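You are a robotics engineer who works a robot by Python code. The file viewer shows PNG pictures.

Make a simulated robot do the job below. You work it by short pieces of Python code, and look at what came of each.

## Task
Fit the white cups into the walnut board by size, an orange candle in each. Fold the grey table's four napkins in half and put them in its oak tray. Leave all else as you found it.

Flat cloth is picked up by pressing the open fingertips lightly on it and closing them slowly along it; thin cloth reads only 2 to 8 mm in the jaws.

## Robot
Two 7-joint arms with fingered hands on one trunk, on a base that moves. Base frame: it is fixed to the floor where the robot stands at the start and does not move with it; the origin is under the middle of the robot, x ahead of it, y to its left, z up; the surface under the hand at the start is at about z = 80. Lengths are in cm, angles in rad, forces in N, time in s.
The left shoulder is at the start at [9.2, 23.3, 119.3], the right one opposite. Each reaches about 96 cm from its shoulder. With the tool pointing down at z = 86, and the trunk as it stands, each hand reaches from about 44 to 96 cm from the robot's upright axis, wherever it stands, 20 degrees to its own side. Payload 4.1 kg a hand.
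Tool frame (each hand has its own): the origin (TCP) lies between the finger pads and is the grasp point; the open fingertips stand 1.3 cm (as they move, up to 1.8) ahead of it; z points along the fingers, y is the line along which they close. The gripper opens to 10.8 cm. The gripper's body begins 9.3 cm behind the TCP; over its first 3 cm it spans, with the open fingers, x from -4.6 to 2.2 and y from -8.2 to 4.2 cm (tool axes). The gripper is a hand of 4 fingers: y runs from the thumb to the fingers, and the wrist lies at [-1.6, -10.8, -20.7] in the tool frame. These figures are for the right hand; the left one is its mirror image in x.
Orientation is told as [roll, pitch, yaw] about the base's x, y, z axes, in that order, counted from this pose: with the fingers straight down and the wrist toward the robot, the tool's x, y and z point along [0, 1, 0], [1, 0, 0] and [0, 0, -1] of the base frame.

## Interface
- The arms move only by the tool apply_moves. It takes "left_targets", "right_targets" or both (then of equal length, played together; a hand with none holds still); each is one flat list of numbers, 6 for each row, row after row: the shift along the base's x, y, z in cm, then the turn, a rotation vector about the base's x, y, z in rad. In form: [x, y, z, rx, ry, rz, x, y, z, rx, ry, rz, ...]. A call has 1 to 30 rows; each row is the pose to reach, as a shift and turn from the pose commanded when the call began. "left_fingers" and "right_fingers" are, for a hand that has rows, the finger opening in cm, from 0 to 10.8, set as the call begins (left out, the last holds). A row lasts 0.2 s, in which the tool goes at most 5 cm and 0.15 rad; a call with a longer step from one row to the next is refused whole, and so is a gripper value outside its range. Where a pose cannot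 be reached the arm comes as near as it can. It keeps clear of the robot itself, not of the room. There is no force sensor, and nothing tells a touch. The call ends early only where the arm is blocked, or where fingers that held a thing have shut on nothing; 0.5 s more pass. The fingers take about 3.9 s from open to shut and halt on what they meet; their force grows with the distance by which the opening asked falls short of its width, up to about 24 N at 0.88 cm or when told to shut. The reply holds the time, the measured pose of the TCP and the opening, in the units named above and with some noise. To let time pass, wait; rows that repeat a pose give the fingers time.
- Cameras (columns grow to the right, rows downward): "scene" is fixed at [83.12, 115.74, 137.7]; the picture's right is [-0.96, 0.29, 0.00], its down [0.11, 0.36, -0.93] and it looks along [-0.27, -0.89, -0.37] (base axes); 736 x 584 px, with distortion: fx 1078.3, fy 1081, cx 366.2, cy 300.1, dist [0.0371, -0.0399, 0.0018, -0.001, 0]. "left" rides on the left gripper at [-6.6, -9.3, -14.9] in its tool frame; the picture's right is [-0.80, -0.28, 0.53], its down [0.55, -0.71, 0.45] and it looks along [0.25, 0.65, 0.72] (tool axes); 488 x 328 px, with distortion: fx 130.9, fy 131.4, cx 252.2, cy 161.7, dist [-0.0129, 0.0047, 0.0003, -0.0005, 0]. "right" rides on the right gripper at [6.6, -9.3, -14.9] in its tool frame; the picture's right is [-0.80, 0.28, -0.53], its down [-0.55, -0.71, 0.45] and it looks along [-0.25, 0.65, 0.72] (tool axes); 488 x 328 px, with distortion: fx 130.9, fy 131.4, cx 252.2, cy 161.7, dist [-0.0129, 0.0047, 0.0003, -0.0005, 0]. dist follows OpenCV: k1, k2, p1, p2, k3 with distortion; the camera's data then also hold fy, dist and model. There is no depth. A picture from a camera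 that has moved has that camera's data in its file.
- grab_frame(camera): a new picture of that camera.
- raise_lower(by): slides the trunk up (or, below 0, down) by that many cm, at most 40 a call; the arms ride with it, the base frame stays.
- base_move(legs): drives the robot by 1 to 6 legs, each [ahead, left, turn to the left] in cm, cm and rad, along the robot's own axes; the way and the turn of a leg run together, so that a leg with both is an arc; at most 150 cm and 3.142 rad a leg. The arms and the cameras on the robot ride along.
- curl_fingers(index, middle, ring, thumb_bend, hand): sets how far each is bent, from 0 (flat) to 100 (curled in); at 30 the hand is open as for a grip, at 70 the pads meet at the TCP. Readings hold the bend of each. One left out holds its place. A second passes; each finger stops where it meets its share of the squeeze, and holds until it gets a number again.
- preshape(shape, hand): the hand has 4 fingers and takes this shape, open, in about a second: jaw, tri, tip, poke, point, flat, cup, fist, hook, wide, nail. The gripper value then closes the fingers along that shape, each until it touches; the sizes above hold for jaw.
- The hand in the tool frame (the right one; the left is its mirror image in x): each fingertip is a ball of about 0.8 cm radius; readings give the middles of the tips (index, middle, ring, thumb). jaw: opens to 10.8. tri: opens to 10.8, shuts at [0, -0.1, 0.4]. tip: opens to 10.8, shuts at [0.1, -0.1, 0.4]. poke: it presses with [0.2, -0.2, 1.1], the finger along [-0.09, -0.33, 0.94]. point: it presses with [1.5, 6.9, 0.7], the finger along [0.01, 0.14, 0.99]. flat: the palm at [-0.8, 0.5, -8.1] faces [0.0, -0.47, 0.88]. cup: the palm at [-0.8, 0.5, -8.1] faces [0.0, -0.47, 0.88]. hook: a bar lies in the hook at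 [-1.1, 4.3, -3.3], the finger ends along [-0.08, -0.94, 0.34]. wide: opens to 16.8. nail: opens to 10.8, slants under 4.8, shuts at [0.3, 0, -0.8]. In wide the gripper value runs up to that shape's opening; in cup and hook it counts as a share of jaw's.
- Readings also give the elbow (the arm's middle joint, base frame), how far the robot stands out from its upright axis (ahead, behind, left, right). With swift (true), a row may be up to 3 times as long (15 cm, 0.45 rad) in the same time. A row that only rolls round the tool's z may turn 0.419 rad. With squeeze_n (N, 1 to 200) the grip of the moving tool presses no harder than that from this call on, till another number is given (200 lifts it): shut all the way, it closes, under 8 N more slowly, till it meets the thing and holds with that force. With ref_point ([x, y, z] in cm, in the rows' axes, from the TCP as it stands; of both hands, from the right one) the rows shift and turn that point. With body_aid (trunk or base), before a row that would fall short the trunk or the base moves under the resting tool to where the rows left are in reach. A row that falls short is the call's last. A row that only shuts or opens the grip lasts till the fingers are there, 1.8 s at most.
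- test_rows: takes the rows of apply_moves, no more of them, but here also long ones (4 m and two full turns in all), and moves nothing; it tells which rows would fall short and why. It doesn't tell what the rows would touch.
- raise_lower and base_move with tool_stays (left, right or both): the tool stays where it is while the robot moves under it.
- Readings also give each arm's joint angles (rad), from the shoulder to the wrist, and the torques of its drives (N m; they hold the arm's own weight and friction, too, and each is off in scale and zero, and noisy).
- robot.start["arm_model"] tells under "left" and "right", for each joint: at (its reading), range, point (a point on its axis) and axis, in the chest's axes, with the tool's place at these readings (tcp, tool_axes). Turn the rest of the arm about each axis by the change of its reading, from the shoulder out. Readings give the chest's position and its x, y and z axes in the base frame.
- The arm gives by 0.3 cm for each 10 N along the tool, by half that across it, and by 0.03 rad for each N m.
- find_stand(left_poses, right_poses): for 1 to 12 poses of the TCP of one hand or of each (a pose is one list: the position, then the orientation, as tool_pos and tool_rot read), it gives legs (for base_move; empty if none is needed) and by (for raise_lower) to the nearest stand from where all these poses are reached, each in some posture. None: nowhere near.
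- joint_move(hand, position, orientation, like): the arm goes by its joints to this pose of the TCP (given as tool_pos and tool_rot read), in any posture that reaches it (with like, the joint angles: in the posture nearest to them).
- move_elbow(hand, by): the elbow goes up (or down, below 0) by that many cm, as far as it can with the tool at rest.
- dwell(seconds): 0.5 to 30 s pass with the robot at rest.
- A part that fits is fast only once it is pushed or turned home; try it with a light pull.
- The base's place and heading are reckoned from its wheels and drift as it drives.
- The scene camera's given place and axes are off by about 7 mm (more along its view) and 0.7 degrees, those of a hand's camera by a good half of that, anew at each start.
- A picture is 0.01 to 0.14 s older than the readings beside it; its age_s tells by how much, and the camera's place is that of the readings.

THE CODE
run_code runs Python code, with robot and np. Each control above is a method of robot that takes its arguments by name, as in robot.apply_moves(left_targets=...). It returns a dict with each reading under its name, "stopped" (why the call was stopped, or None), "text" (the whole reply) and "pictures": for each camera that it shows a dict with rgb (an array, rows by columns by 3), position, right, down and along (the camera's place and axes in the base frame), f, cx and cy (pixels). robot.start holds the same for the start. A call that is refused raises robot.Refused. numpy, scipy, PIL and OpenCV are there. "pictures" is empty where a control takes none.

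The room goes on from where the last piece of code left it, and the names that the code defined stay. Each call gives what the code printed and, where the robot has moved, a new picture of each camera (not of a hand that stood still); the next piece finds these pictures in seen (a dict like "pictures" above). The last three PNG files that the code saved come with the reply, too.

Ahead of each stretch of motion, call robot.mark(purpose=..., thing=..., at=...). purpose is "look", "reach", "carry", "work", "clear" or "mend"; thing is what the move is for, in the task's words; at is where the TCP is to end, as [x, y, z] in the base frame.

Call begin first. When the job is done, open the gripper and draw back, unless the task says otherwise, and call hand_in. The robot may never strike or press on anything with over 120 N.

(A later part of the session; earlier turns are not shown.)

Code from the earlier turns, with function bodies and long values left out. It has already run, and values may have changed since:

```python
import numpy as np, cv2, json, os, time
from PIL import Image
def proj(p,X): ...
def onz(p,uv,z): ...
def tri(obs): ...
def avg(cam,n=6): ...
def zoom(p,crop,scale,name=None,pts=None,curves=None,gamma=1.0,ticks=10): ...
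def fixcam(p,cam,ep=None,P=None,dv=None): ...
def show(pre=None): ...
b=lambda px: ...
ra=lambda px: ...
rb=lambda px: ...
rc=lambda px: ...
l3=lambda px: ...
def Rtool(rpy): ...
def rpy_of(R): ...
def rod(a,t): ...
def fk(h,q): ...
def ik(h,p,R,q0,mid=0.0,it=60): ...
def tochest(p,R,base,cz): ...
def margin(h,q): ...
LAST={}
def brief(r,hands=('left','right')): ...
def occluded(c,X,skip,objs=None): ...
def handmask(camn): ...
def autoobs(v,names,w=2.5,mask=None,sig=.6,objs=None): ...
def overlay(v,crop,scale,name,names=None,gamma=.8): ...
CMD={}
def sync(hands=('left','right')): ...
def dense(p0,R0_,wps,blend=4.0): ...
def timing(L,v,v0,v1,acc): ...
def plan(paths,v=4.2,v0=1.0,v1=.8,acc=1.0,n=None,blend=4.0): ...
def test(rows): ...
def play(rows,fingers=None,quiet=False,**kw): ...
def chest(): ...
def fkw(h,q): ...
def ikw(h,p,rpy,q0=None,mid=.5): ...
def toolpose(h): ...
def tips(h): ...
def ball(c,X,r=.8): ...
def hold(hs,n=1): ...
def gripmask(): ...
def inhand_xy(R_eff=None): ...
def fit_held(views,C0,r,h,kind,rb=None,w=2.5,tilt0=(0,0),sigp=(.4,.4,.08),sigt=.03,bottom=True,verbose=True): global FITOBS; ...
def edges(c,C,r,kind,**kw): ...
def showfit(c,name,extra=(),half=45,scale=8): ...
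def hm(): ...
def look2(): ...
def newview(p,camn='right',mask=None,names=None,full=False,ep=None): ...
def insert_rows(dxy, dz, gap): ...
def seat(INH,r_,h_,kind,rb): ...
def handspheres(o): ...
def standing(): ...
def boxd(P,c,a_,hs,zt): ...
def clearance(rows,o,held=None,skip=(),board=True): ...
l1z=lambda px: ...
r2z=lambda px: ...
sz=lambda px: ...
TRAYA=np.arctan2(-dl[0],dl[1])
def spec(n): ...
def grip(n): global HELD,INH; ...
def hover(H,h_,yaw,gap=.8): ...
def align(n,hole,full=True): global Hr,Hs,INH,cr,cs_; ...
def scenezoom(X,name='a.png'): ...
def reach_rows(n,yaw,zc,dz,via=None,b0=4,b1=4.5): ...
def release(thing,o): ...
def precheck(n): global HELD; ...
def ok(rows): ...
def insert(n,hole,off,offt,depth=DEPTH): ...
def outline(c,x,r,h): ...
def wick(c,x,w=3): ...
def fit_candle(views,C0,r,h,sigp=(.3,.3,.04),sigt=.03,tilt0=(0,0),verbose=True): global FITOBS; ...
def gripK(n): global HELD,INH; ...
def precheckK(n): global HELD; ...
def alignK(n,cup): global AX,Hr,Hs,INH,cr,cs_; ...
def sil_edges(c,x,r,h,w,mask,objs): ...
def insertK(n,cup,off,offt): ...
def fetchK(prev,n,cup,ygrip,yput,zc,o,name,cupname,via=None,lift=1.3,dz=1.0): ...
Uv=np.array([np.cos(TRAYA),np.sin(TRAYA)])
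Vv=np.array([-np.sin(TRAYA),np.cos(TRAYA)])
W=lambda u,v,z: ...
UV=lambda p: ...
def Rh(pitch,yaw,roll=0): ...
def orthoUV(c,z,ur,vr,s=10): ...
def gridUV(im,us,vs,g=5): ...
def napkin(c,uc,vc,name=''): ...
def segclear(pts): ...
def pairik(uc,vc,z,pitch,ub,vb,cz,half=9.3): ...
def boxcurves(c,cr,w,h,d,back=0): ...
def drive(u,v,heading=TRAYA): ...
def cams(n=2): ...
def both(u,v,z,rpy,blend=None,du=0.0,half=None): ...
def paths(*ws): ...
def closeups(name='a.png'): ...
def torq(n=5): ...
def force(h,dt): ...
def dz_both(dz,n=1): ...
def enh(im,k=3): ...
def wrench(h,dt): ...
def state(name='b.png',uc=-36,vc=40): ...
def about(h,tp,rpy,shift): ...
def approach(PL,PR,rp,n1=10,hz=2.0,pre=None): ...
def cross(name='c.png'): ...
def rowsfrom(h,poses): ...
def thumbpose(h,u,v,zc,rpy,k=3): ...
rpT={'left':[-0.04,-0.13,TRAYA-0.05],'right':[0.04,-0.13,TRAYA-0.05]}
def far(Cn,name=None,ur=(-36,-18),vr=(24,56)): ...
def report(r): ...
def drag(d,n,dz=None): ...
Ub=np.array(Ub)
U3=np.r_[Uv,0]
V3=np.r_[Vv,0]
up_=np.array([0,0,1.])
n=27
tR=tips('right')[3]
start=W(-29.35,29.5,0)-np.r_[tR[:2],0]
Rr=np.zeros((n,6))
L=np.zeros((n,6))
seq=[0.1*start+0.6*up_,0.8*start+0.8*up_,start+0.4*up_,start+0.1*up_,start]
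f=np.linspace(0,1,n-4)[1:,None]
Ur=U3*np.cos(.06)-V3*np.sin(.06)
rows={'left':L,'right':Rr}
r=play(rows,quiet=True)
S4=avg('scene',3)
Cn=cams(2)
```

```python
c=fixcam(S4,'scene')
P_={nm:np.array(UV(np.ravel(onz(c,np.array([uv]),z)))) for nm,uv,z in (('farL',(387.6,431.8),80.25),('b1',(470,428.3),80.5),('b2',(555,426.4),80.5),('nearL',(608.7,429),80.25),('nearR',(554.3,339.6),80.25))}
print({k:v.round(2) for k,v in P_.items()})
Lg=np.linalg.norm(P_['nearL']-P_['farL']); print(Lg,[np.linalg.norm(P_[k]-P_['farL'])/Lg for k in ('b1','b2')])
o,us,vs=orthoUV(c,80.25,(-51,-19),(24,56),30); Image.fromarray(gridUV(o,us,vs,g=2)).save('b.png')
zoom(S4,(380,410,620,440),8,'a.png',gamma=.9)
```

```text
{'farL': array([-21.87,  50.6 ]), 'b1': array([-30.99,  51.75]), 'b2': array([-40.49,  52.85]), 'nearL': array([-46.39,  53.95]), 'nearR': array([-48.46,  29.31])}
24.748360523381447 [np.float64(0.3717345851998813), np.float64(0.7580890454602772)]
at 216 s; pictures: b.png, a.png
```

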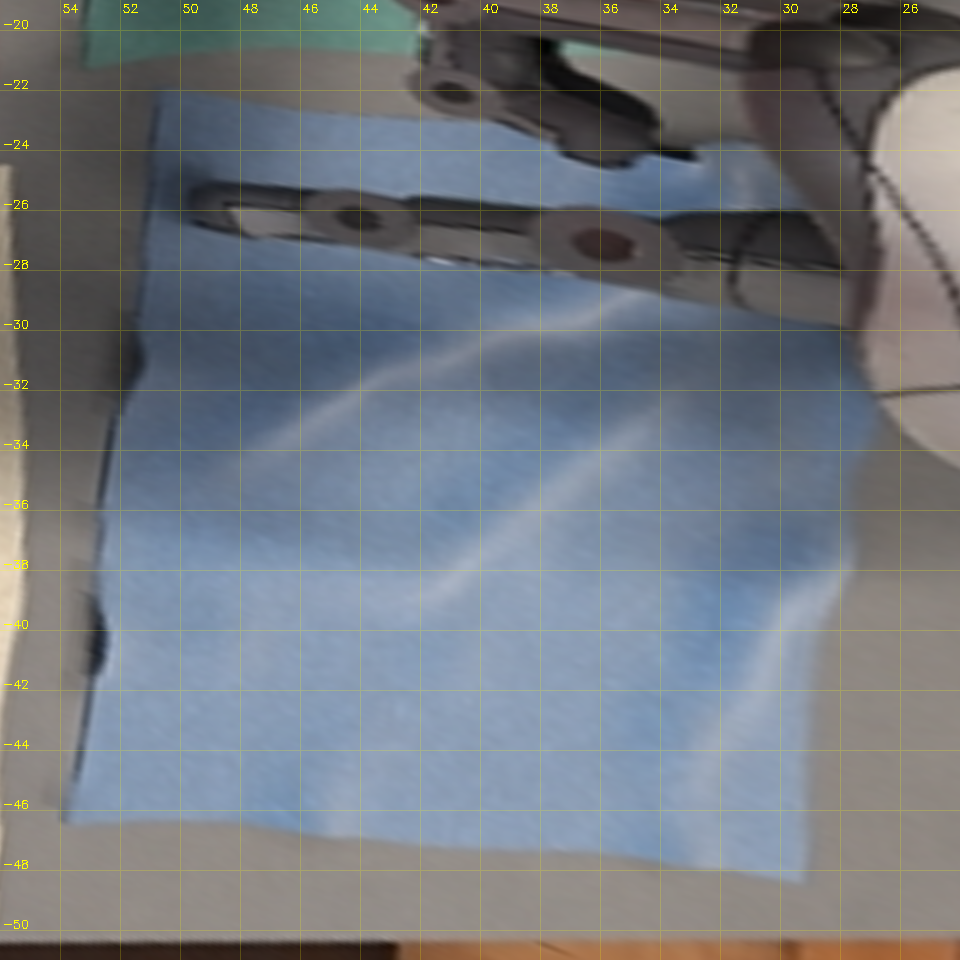

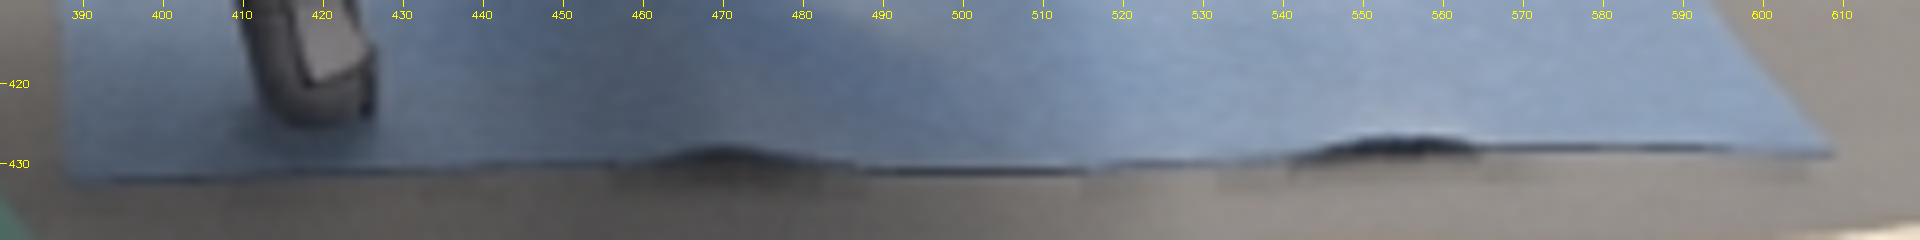

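```python
YB=TRAYA-0.10; rp=[0,-0.004,YB]
PL=W(-33.9,49.85,82.2); PR=W(-35.65,30.3,82.2)
ps={h:[(CMD[h][0]+[0,0,2.2]-U3*1.0,rpT[h],1.5),(P_+[0,0,1.8]+U3*1.5,rp,1.5),(P_,rp)] for h,P_ in (('left',PL),('right',PR))}
rows=plan(ps,n=13,v=3.0,v0=.6,v1=.4,acc=.7)
for h in rows: print(h,(CMD[h][0][2]+rows[h][:,2]).round(1))
ok(rows)
robot.mark(purpose='reach',thing='blue napkin',at=PR.round(1).tolist())
r=play(rows,{'left':3.2,'right':3.2})
for h in ('left','right'): print(h,LAST[h+'_fingertips'],[(np.round(UV(t),2),t[2].round(2)) for t in tips(h)[[0,3]]])
Cn=state('b.png',uc=-35)
cross('c.png')
```

```text
left [82.3 83.1 83.8 84.  84.  84.  84.  84.  84.  83.7 83.1 82.5 82.2]
right [82.1 82.9 83.7 83.9 83.9 83.9 83.9 84.  84.  83.7 83.1 82.5 82.2]
13 rows: every row is in reach
t=218.7 stopped=None base=[-12.77, -12.64, -0.125]
 left pos [38.26, 14.64, 82.21] rot [0.003, -0.005, -0.216] open 3.02 bend [58.0, 93.0, 95.0, 59.0] q [ 0.83  1.56 -1.18  2.25 -2.42  0.85 -1.96]
 right pos [34.23, -4.58, 82.22] rot [0.002, -0.005, -0.215] open 3.39 bend [58.0, 93.0, 95.0, 57.0] q [ 1.51  0.17 -1.52  1.77 -2.31  1.65 -1.1 ]
   err left [ 0.05 -0.03  0.01] [ 0.003 -0.002 -0.   ]
   err right [ 0.01 -0.03  0.02] [ 0.002 -0.001  0.001]
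left [[-0.01, 2.36, 0.41], [0.87, -0.44, -4.99], [2.69, -0.67, -5.96], [0.18, -2.45, 0.33]] [(array([-31.5 ,  49.58]), np.float64(81.81)), (array([-36.27,  50.25]), np.float64(81.87))]
right [[0.02, 2.44, 0.34], [-0.92, -0.45, -5.1], [-2.66, -0.83, -5.92], [-0.18, -2.34, 0.31]] [(array([-33.2 ,  30.05]), np.float64(81.89)), (array([-37.98,  30.32]), np.float64(81.9))]
at 219 s; pictures: scene, right, left, b.png, c.png
```

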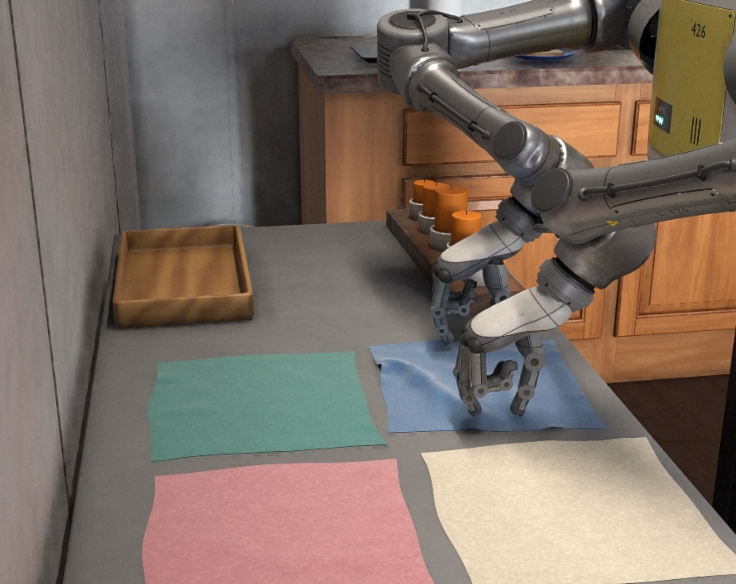

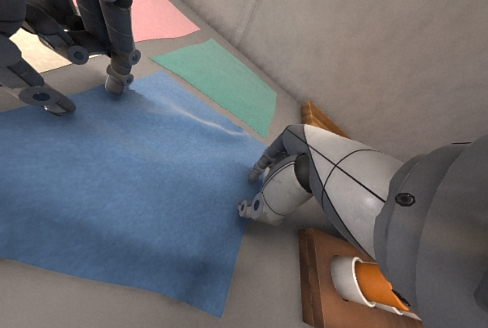

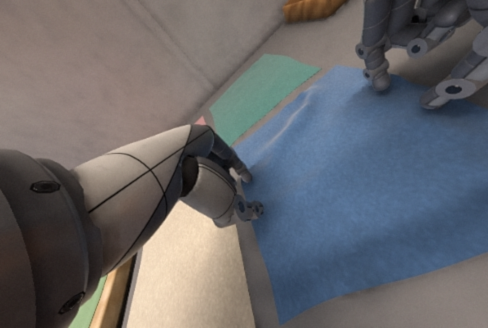

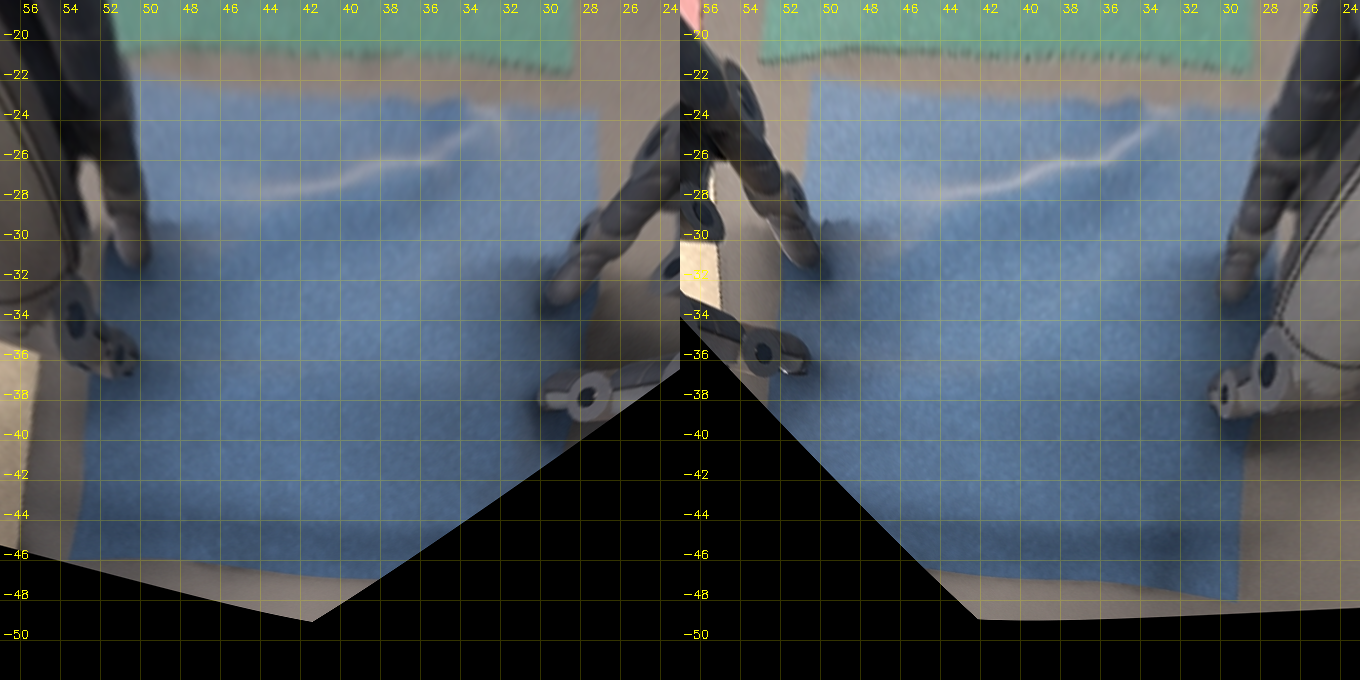

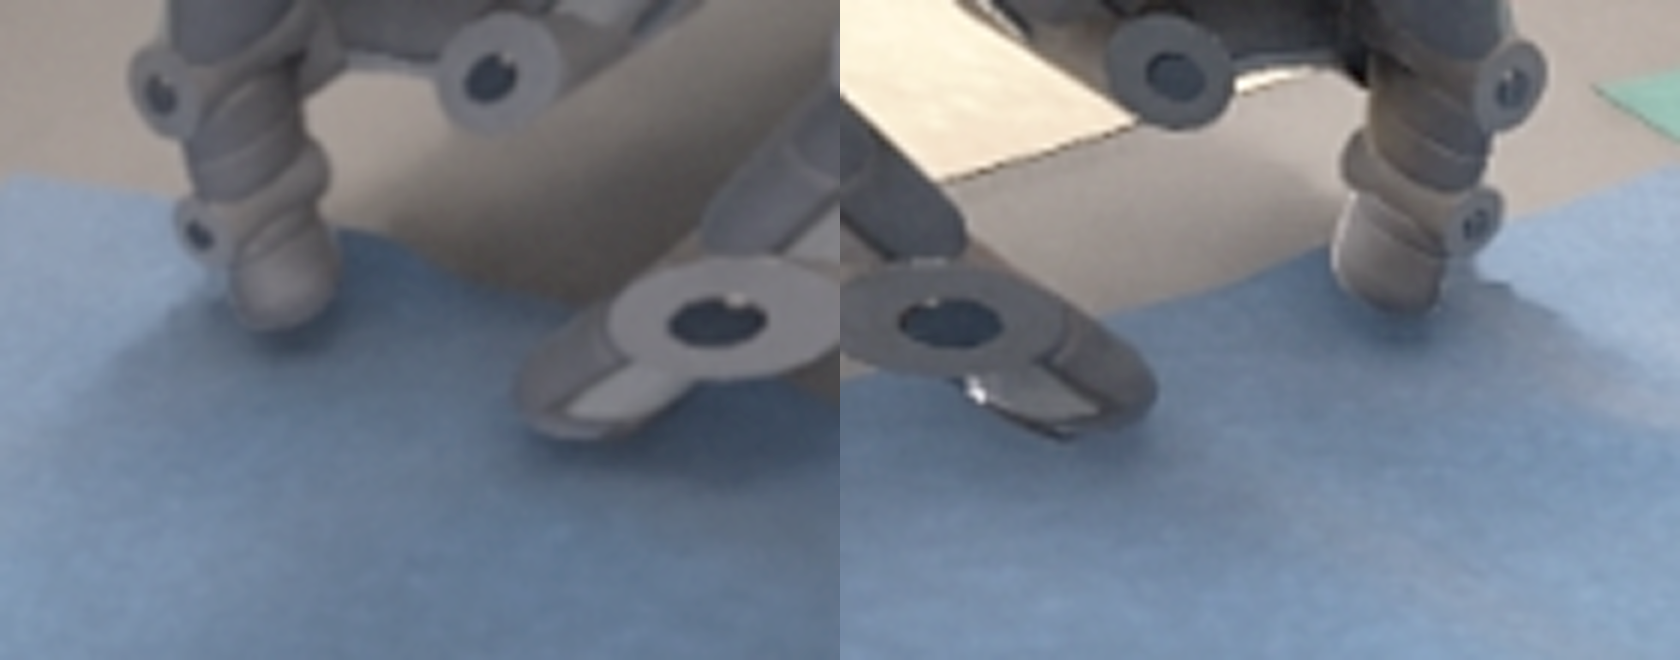

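```python
TQ0={h:np.array(LAST[h+'_joint torques']) for h in ('left','right')}
f=np.array([.45,.8,.95,1])
rows={'left':rowsfrom('left',[(CMD['left'][0]+[0,0,-1.03*k],[0,-0.004-0.008*k,YB]) for k in f]),'right':rowsfrom('right',[(CMD['right'][0]+[0,0,-1.16*k],rp) for k in f])}
robot.mark(purpose='reach',thing='blue napkin',at=(CMD['right'][0]+rows['right'][-1,:3]).round(1).tolist())
def rep2(r):
    print('t',r['time_s'],r['stopped'])
    for h in ('left','right'):
        e=np.array(r[h+'_tool_pos'])-CMD[h][0]; T=tips(h); ft=LAST[h+'_fingertips']
        print('  ',h,'ez %.2f'%e[2],'open',LAST[h+'_opening'],'idx',ft[0],'th',ft[3],'z %.2f %.2f'%(T[0][2],T[3][2]),'d %.2f'%np.linalg.norm(T[0]-T[3]),'F',wrench(h,np.array(LAST[h+'_joint torques'])-TQ0[h])[:3].round(1))
r=play(rows,quiet=True); rep2(r)
```

```text
t 220.0 None
   left ez 0.18 open 3.42 idx [-0.01, 2.36, 0.41] th [0.18, -2.45, 0.33] z 80.96 81.00 d 4.81 F [-0.8 -0.4  5.9]
   right ez 0.24 open 2.92 idx [0.1, 1.73, 0.29] th [-0.06, -2.32, 0.3] z 80.99 80.98 d 4.05 F [-3.4  1.9  7.8]
at 220 s; pictures: scene, right, left
```

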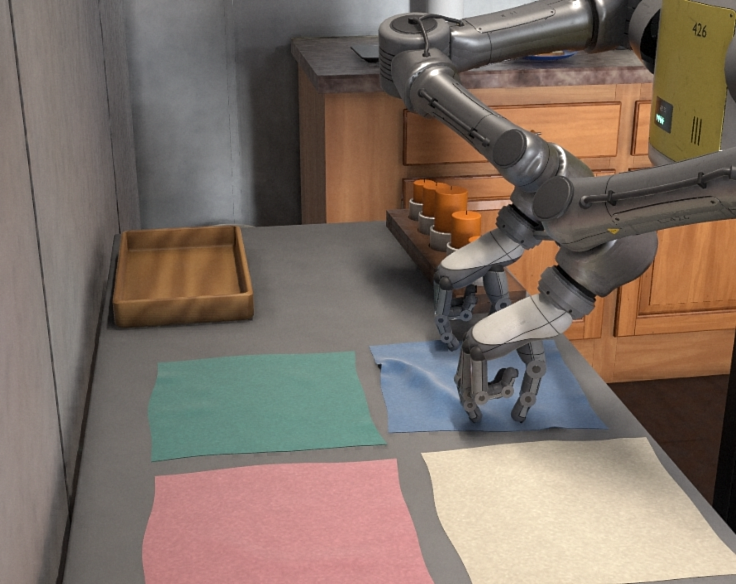

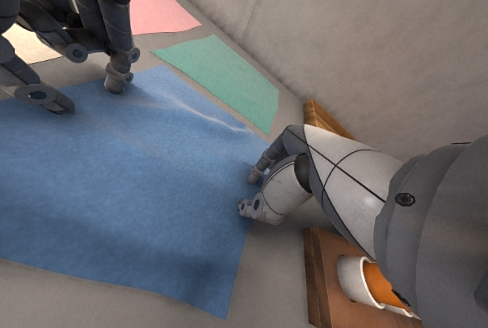

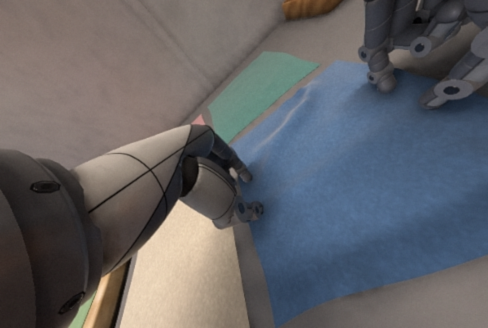

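```python
robot.mark(purpose='reach',thing='blue napkin',at=(CMD['right'][0]+[0,0,.12]).round(1).tolist())
rows=hold(['left','right'],2); rows['left'][:,2]=0.07; rows['right'][:,2]=0.12
r=play(rows,{'left':0,'right':0},quiet=True,squeeze_n=3); rep2(r)
for i in range(6):
    d0={h:np.linalg.norm(tips(h)[0]-tips(h)[3]) for h in ('left','right')}
    if max(d0.values())<2.0 or r['stopped']: break
    r=play(hold(['left','right'],3),quiet=True); rep2(r)
    if all(d0[h]-np.linalg.norm(tips(h)[0]-tips(h)[3])<0.05 for h in d0): break
closeups('a.png'); Cn=state('b.png',uc=-35); cross('c.png')
```

```text
t 220.9 None
   left ez 0.20 open 2.11 idx [-0.05, 2.0, 0.47] th [0.08, -2.08, 0.18] z 81.00 81.22 d 4.09 F [ 6.6 -1.7  6.4]
   right ez 0.14 open 2.63 idx [-0.07, 1.72, 0.28] th [-0.13, -2.17, 0.26] z 81.02 81.04 d 3.89 F [-1.2  1.8  4.9]
t 222.0 None
   left ez 0.25 open 1.08 idx [0.0, 1.76, 0.41] th [0.07, -1.3, 0.51] z 81.10 80.97 d 3.06 F [-3.  -0.8  6.6]
   right ez 0.14 open 2.63 idx [-0.07, 1.72, 0.28] th [-0.13, -2.17, 0.26] z 81.02 81.04 d 3.89 F [-2.6  1.   5.1]
t 223.0 None
   left ez 0.08 open 0.67 idx [-0.02, 1.2, 0.28] th [-0.2, -0.51, 0.33] z 81.05 80.98 d 1.72 F [-0.2 -0.4  1. ]
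   right ez 0.14 open 2.63 idx [-0.07, 1.72, 0.28] th [-0.13, -2.17, 0.26] z 81.02 81.04 d 3.89 F [-1.8  0.9  4.9]
t 223.8 None
   left ez 0.09 open 0.64 idx [-0.02, 1.2, 0.28] th [-0.2, -0.51, 0.33] z 81.06 80.99 d 1.72 F [-1.1 -1.   2.1]
   right ez 0.14 open 2.63 idx [-0.07, 1.72, 0.28] th [-0.13, -2.17, 0.26] z 81.02 81.04 d 3.89 F [-1.9  1.9  4.3]
at 224 s; pictures: scene, left, a.png, b.png, c.png
```

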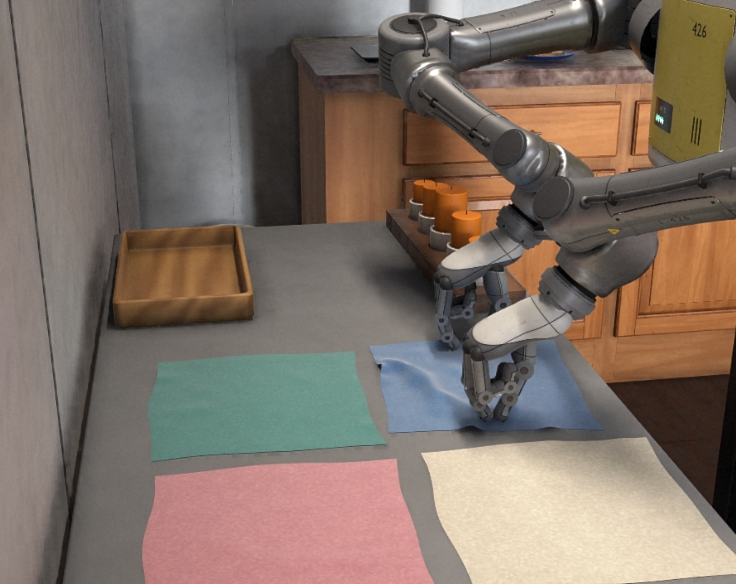

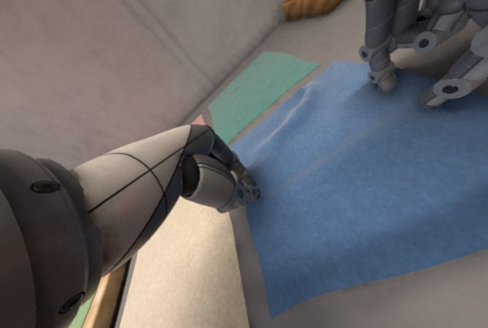

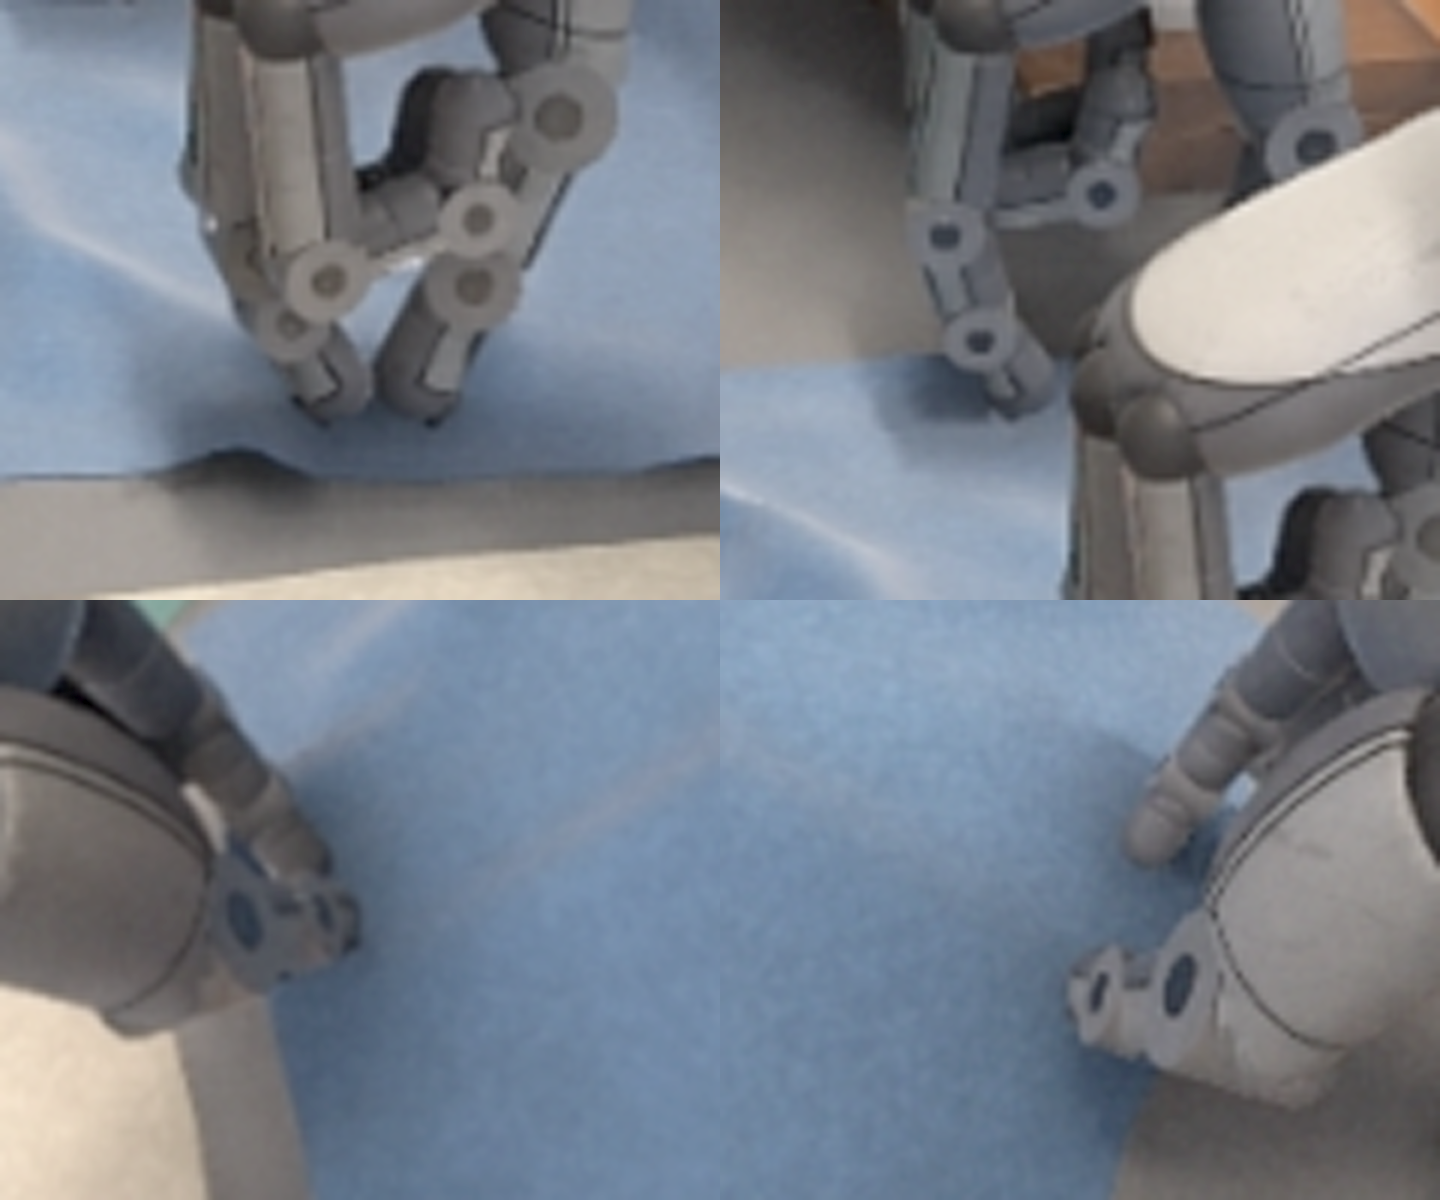

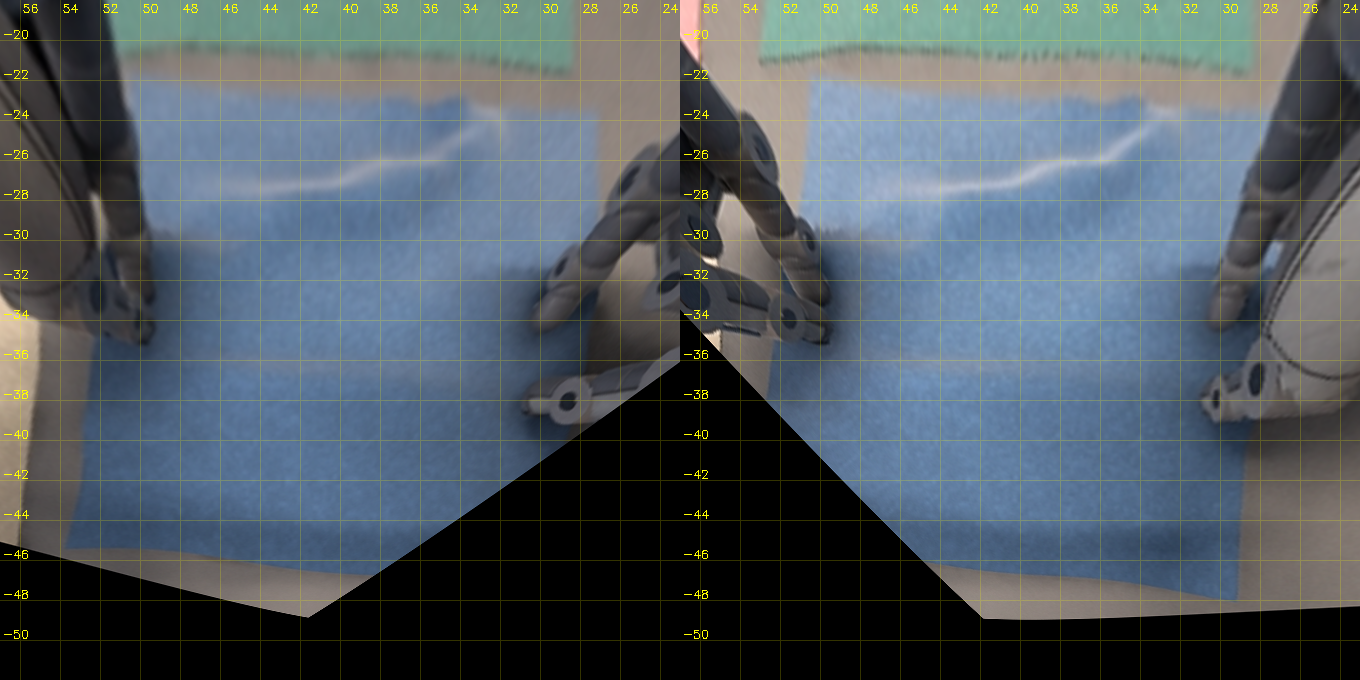

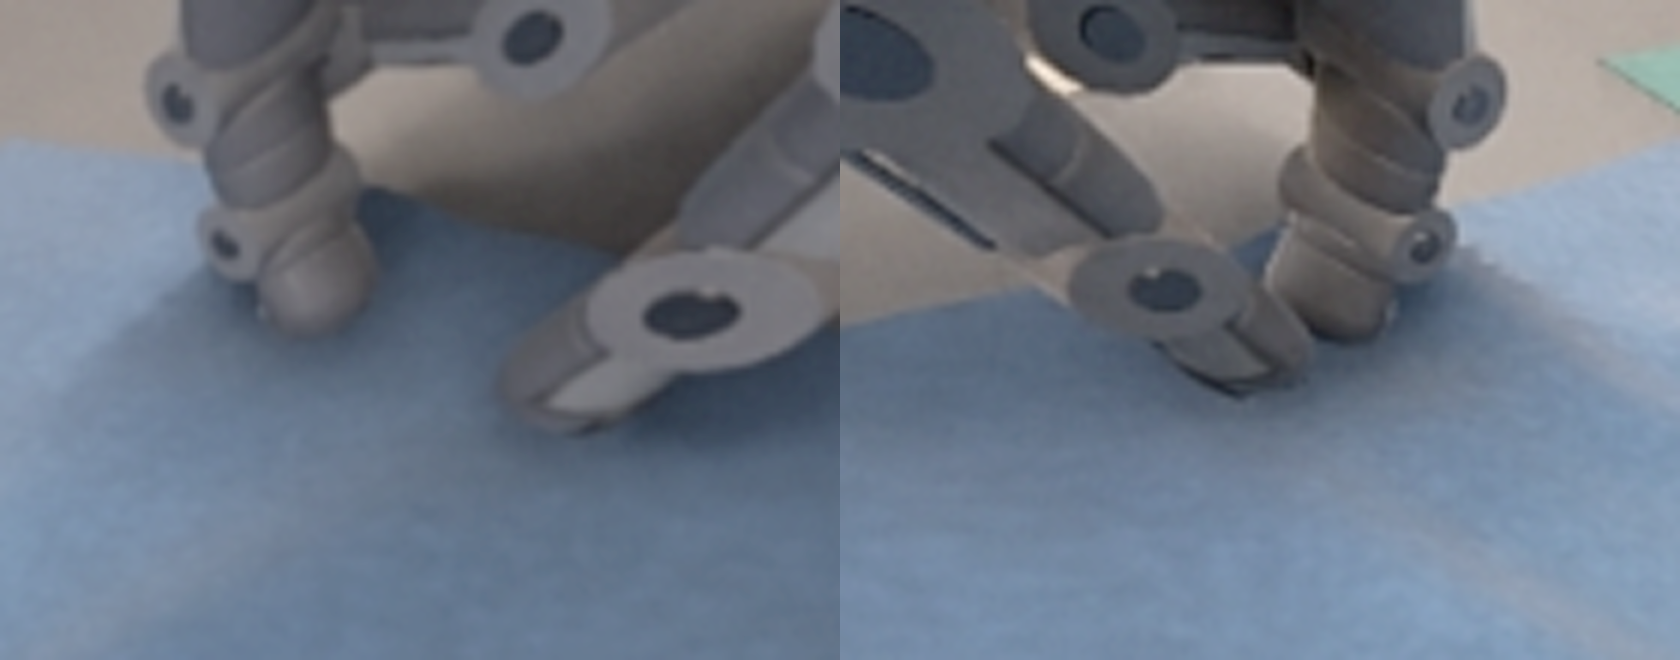

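```python
Cn=cams(4); Cn['scene']=fixcam(avg('scene',3),'scene')
def ballcurve(c,X,r=0.8):
    d=X-c['position']; d/=np.linalg.norm(d); a=np.cross(d,[0,0,1.]); a/=np.linalg.norm(a); b=np.cross(d,a); t=np.linspace(0,2*np.pi,40)[:,None]
    return proj(c,X+r*(np.cos(t)*a+np.sin(t)*b))
def tipviews(Cn,name='a.png'):
    rowsI=[]
    for h in ('left','right'):
        T=tips(h)[[0,3]]; ims=[]
        for k,c in Cn.items():
            u=proj(c,T.mean(0)).astype(int); H_,W_=c['rgb'].shape[:2]; u=np.clip(u,[40,32],[W_-40,H_-32])
            ims.append(zoom(c,(u[0]-40,u[1]-32,u[0]+40,u[1]+32),8,None,curves=[ballcurve(c,t) for t in T],gamma=.7,ticks=0))
        rowsI.append(np.concatenate(ims,1))
    Image.fromarray(np.concatenate(rowsI,0)).save(name)
tipviews(Cn)
def edgeviews(Cn,name,uc,vl,vr,zc=80.3):
    out=[]
    for vc,u0 in ((vl,uc[0]),(vr,uc[1])):
        out.append(np.concatenate([gridUV(*orthoUV(c,zc,(u0-7,u0+7),(vc-4,vc+4),45),g=1) for c in Cn.values()],1))
    im=np.concatenate(out,1); Image.fromarray((255*(im/255.)**.75).astype(np.uint8)).save(name)
edgeviews(Cn,'b.png',(-34,-36),51,29)
for h in ('left','right'): print(h,[np.round(UV(t),2) for t in tips(h)[[0,3]]])
```

```text
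left [array([-32.77,  49.74]), array([-34.49,  49.74])]
right [array([-34.11,  30.02]), array([-37.99,  30.34])]
at 224 s; pictures: a.png
```

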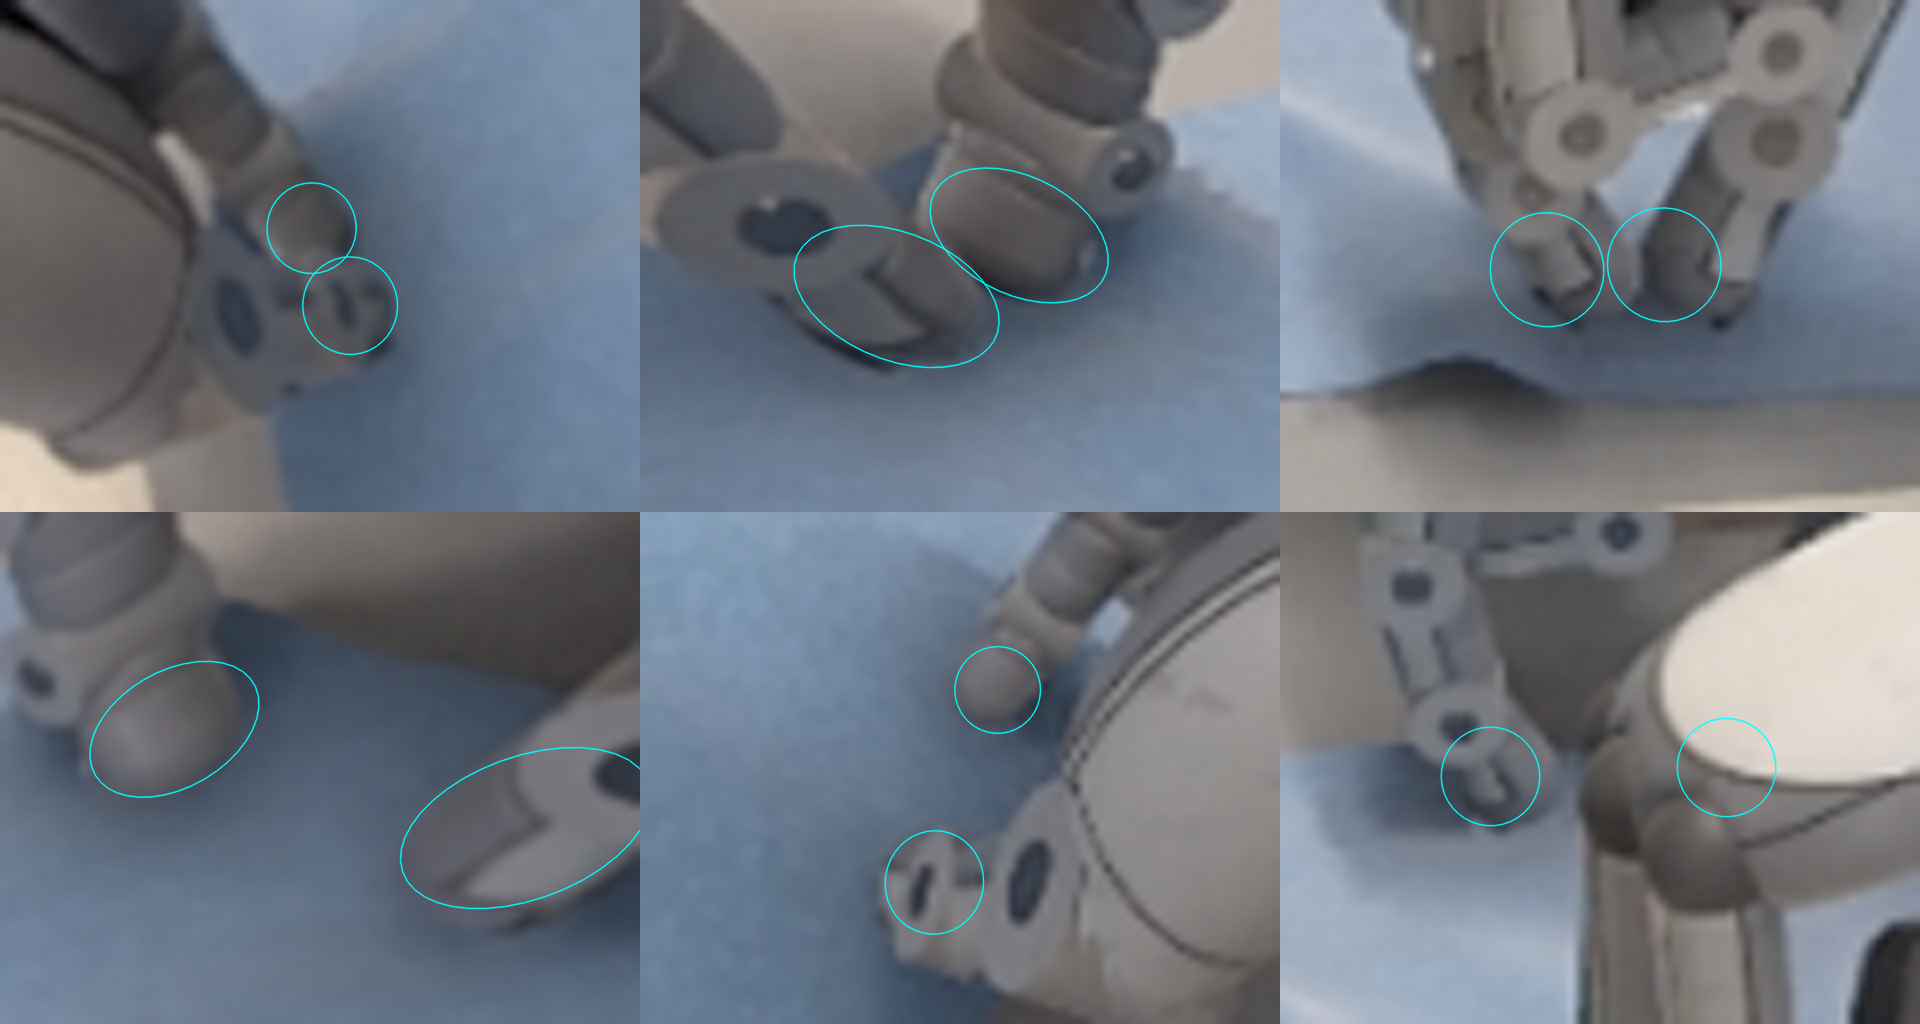

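```python
edgeviews({k:Cn[k] for k in ('left','right')},'e.png',(-34,-36),51,29)
print(os.listdir('.'))
```

```text
['now.json', '.link', '.new', 'a.png', '.mark', 'c.png', 's.png', 'h.png', '.shown', 'e.png', 'printed.txt', 'pics', 'b.png']
at 224 s; pictures: e.png
```

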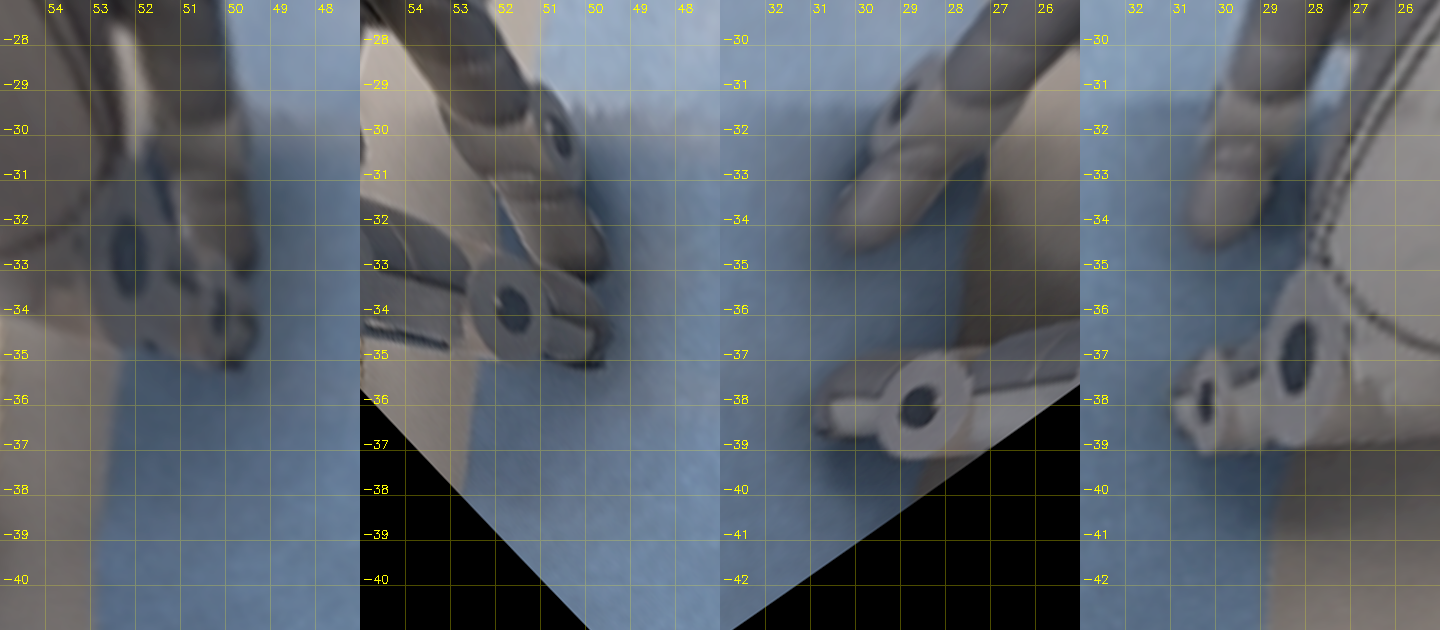

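```python
PL=W(-33.35,50.4,81.27); PR=W(-35.63,29.42,81.22)
rpL=[0,-0.008,TRAYA-0.13]; rpR=[0,-0.004,TRAYA-0.17]
zs=[.5,.9,1.0,1.0,1.0,.9,.55,.25,.07,0]; fs_=[0,.1,.35,.65,.9,1,1,1,1,1]
rows={}
for h,P_,q in (('left',PL,rpL),('right',PR,rpR)):
    p0,R0_=CMD[h]; q0=np.array(rpy_of(R0_))
    rows[h]=rowsfrom(h,[(p0+(P_-p0)*f+[0,0,z],q0+(np.array(q)-q0)*f) for z,f in zip(zs,fs_)])
robot.mark(purpose='mend',thing='blue napkin',at=PR.round(1).tolist())
r=play(rows,{'left':3.2,'right':3.2},quiet=True); rep2(r)
Cn=cams(3); edgeviews(Cn,'e1.png',(-34,-36),51,29)
for h in ('left','right'): print(h,[np.round(UV(t),2) for t in tips(h)[[0,3]]])
```

```text
t 226.3 None
   left ez 0.13 open 3.1 idx [0.04, 2.35, 0.38] th [0.09, -2.46, 0.29] z 81.04 81.09 d 4.81 F [-1.8 -0.6  2.7]
   right ez 0.14 open 3.19 idx [0.01, 2.36, 0.42] th [-0.26, -2.53, 0.37] z 80.94 80.98 d 4.90 F [1.3 1.8 4.1]
left [array([-31.03,  50.16]), array([-35.8 ,  50.82])]
right [array([-33.3 ,  29.01]), array([-38.17,  29.55])]
at 226 s; pictures: scene, right, left, e1.png
```

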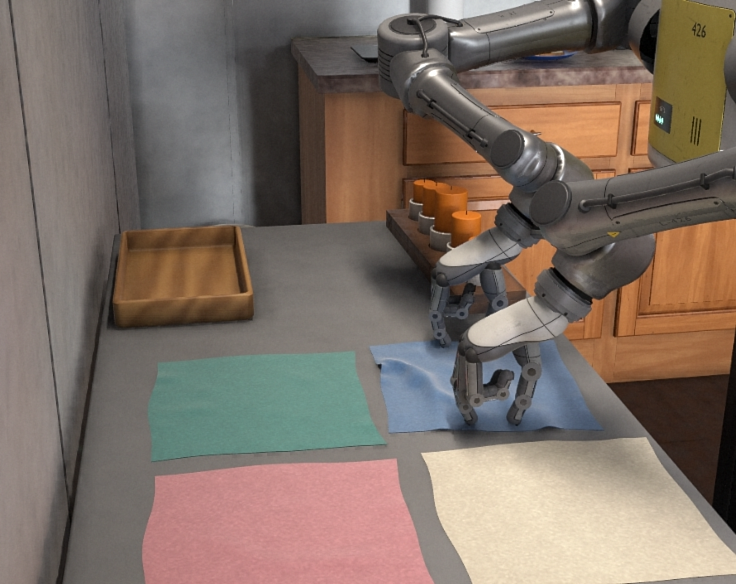

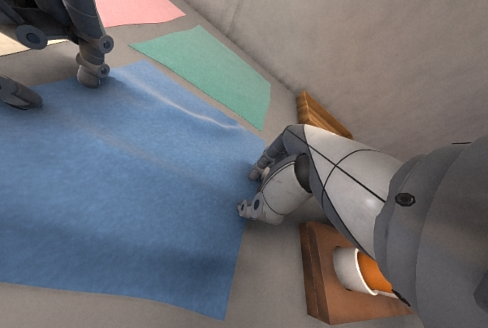

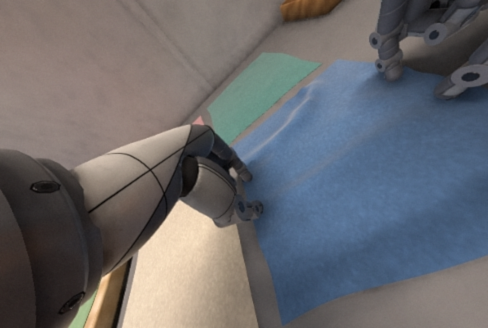

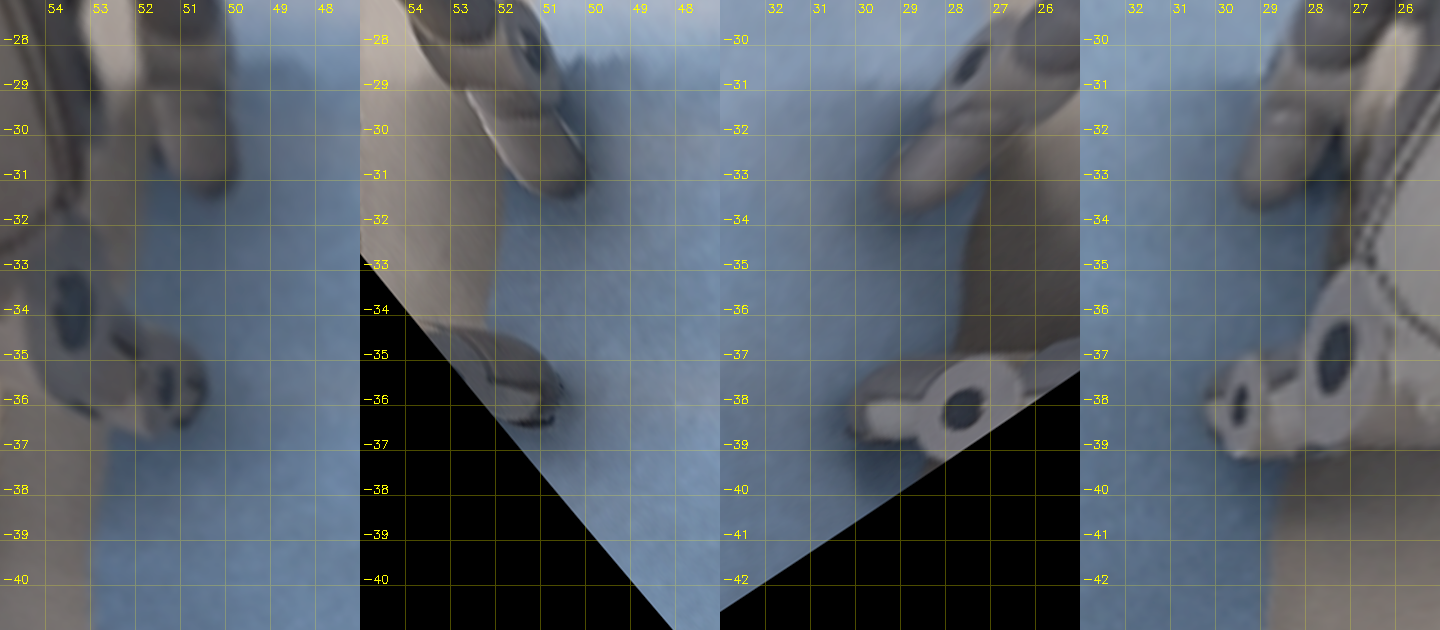

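```python
def dist(h): T=tips(h); return np.linalg.norm(T[0]-T[3])
def slowclose(S=4,n=3,mx=6,hs=('left','right')):
    r=play(hold(list(hs),n),{h:0 for h in hs},quiet=True,squeeze_n=S); rep2(r)
    for i in range(mx):
        d0={h:dist(h) for h in hs}
        if max(d0.values())<2.0 or r['stopped']: break
        r=play(hold(list(hs),n),quiet=True); rep2(r)
        if all(d0[h]-dist(h)<0.05 for h in d0): break
    return r
robot.mark(purpose='reach',thing='blue napkin',at=CMD['right'][0].round(1).tolist())
r=slowclose(4)
closeups('a1.png'); Cn=state('b1.png',uc=-35); cross('c1.png')
```

```text
t 229.0 None
   left ez 0.07 open 0.09 idx [-0.14, 0.97, 0.4] th [-0.13, -0.19, 0.32] z 80.95 81.02 d 1.16 F [ 1.1 -0.7  1.9]
   right ez 0.06 open 0.8 idx [0.05, 1.2, 0.41] th [0.24, -0.38, 0.15] z 80.87 81.13 d 1.61 F [ 1.   1.2 -1.6]
at 229 s; pictures: scene, right, left, a1.png, b1.png, c1.png
```

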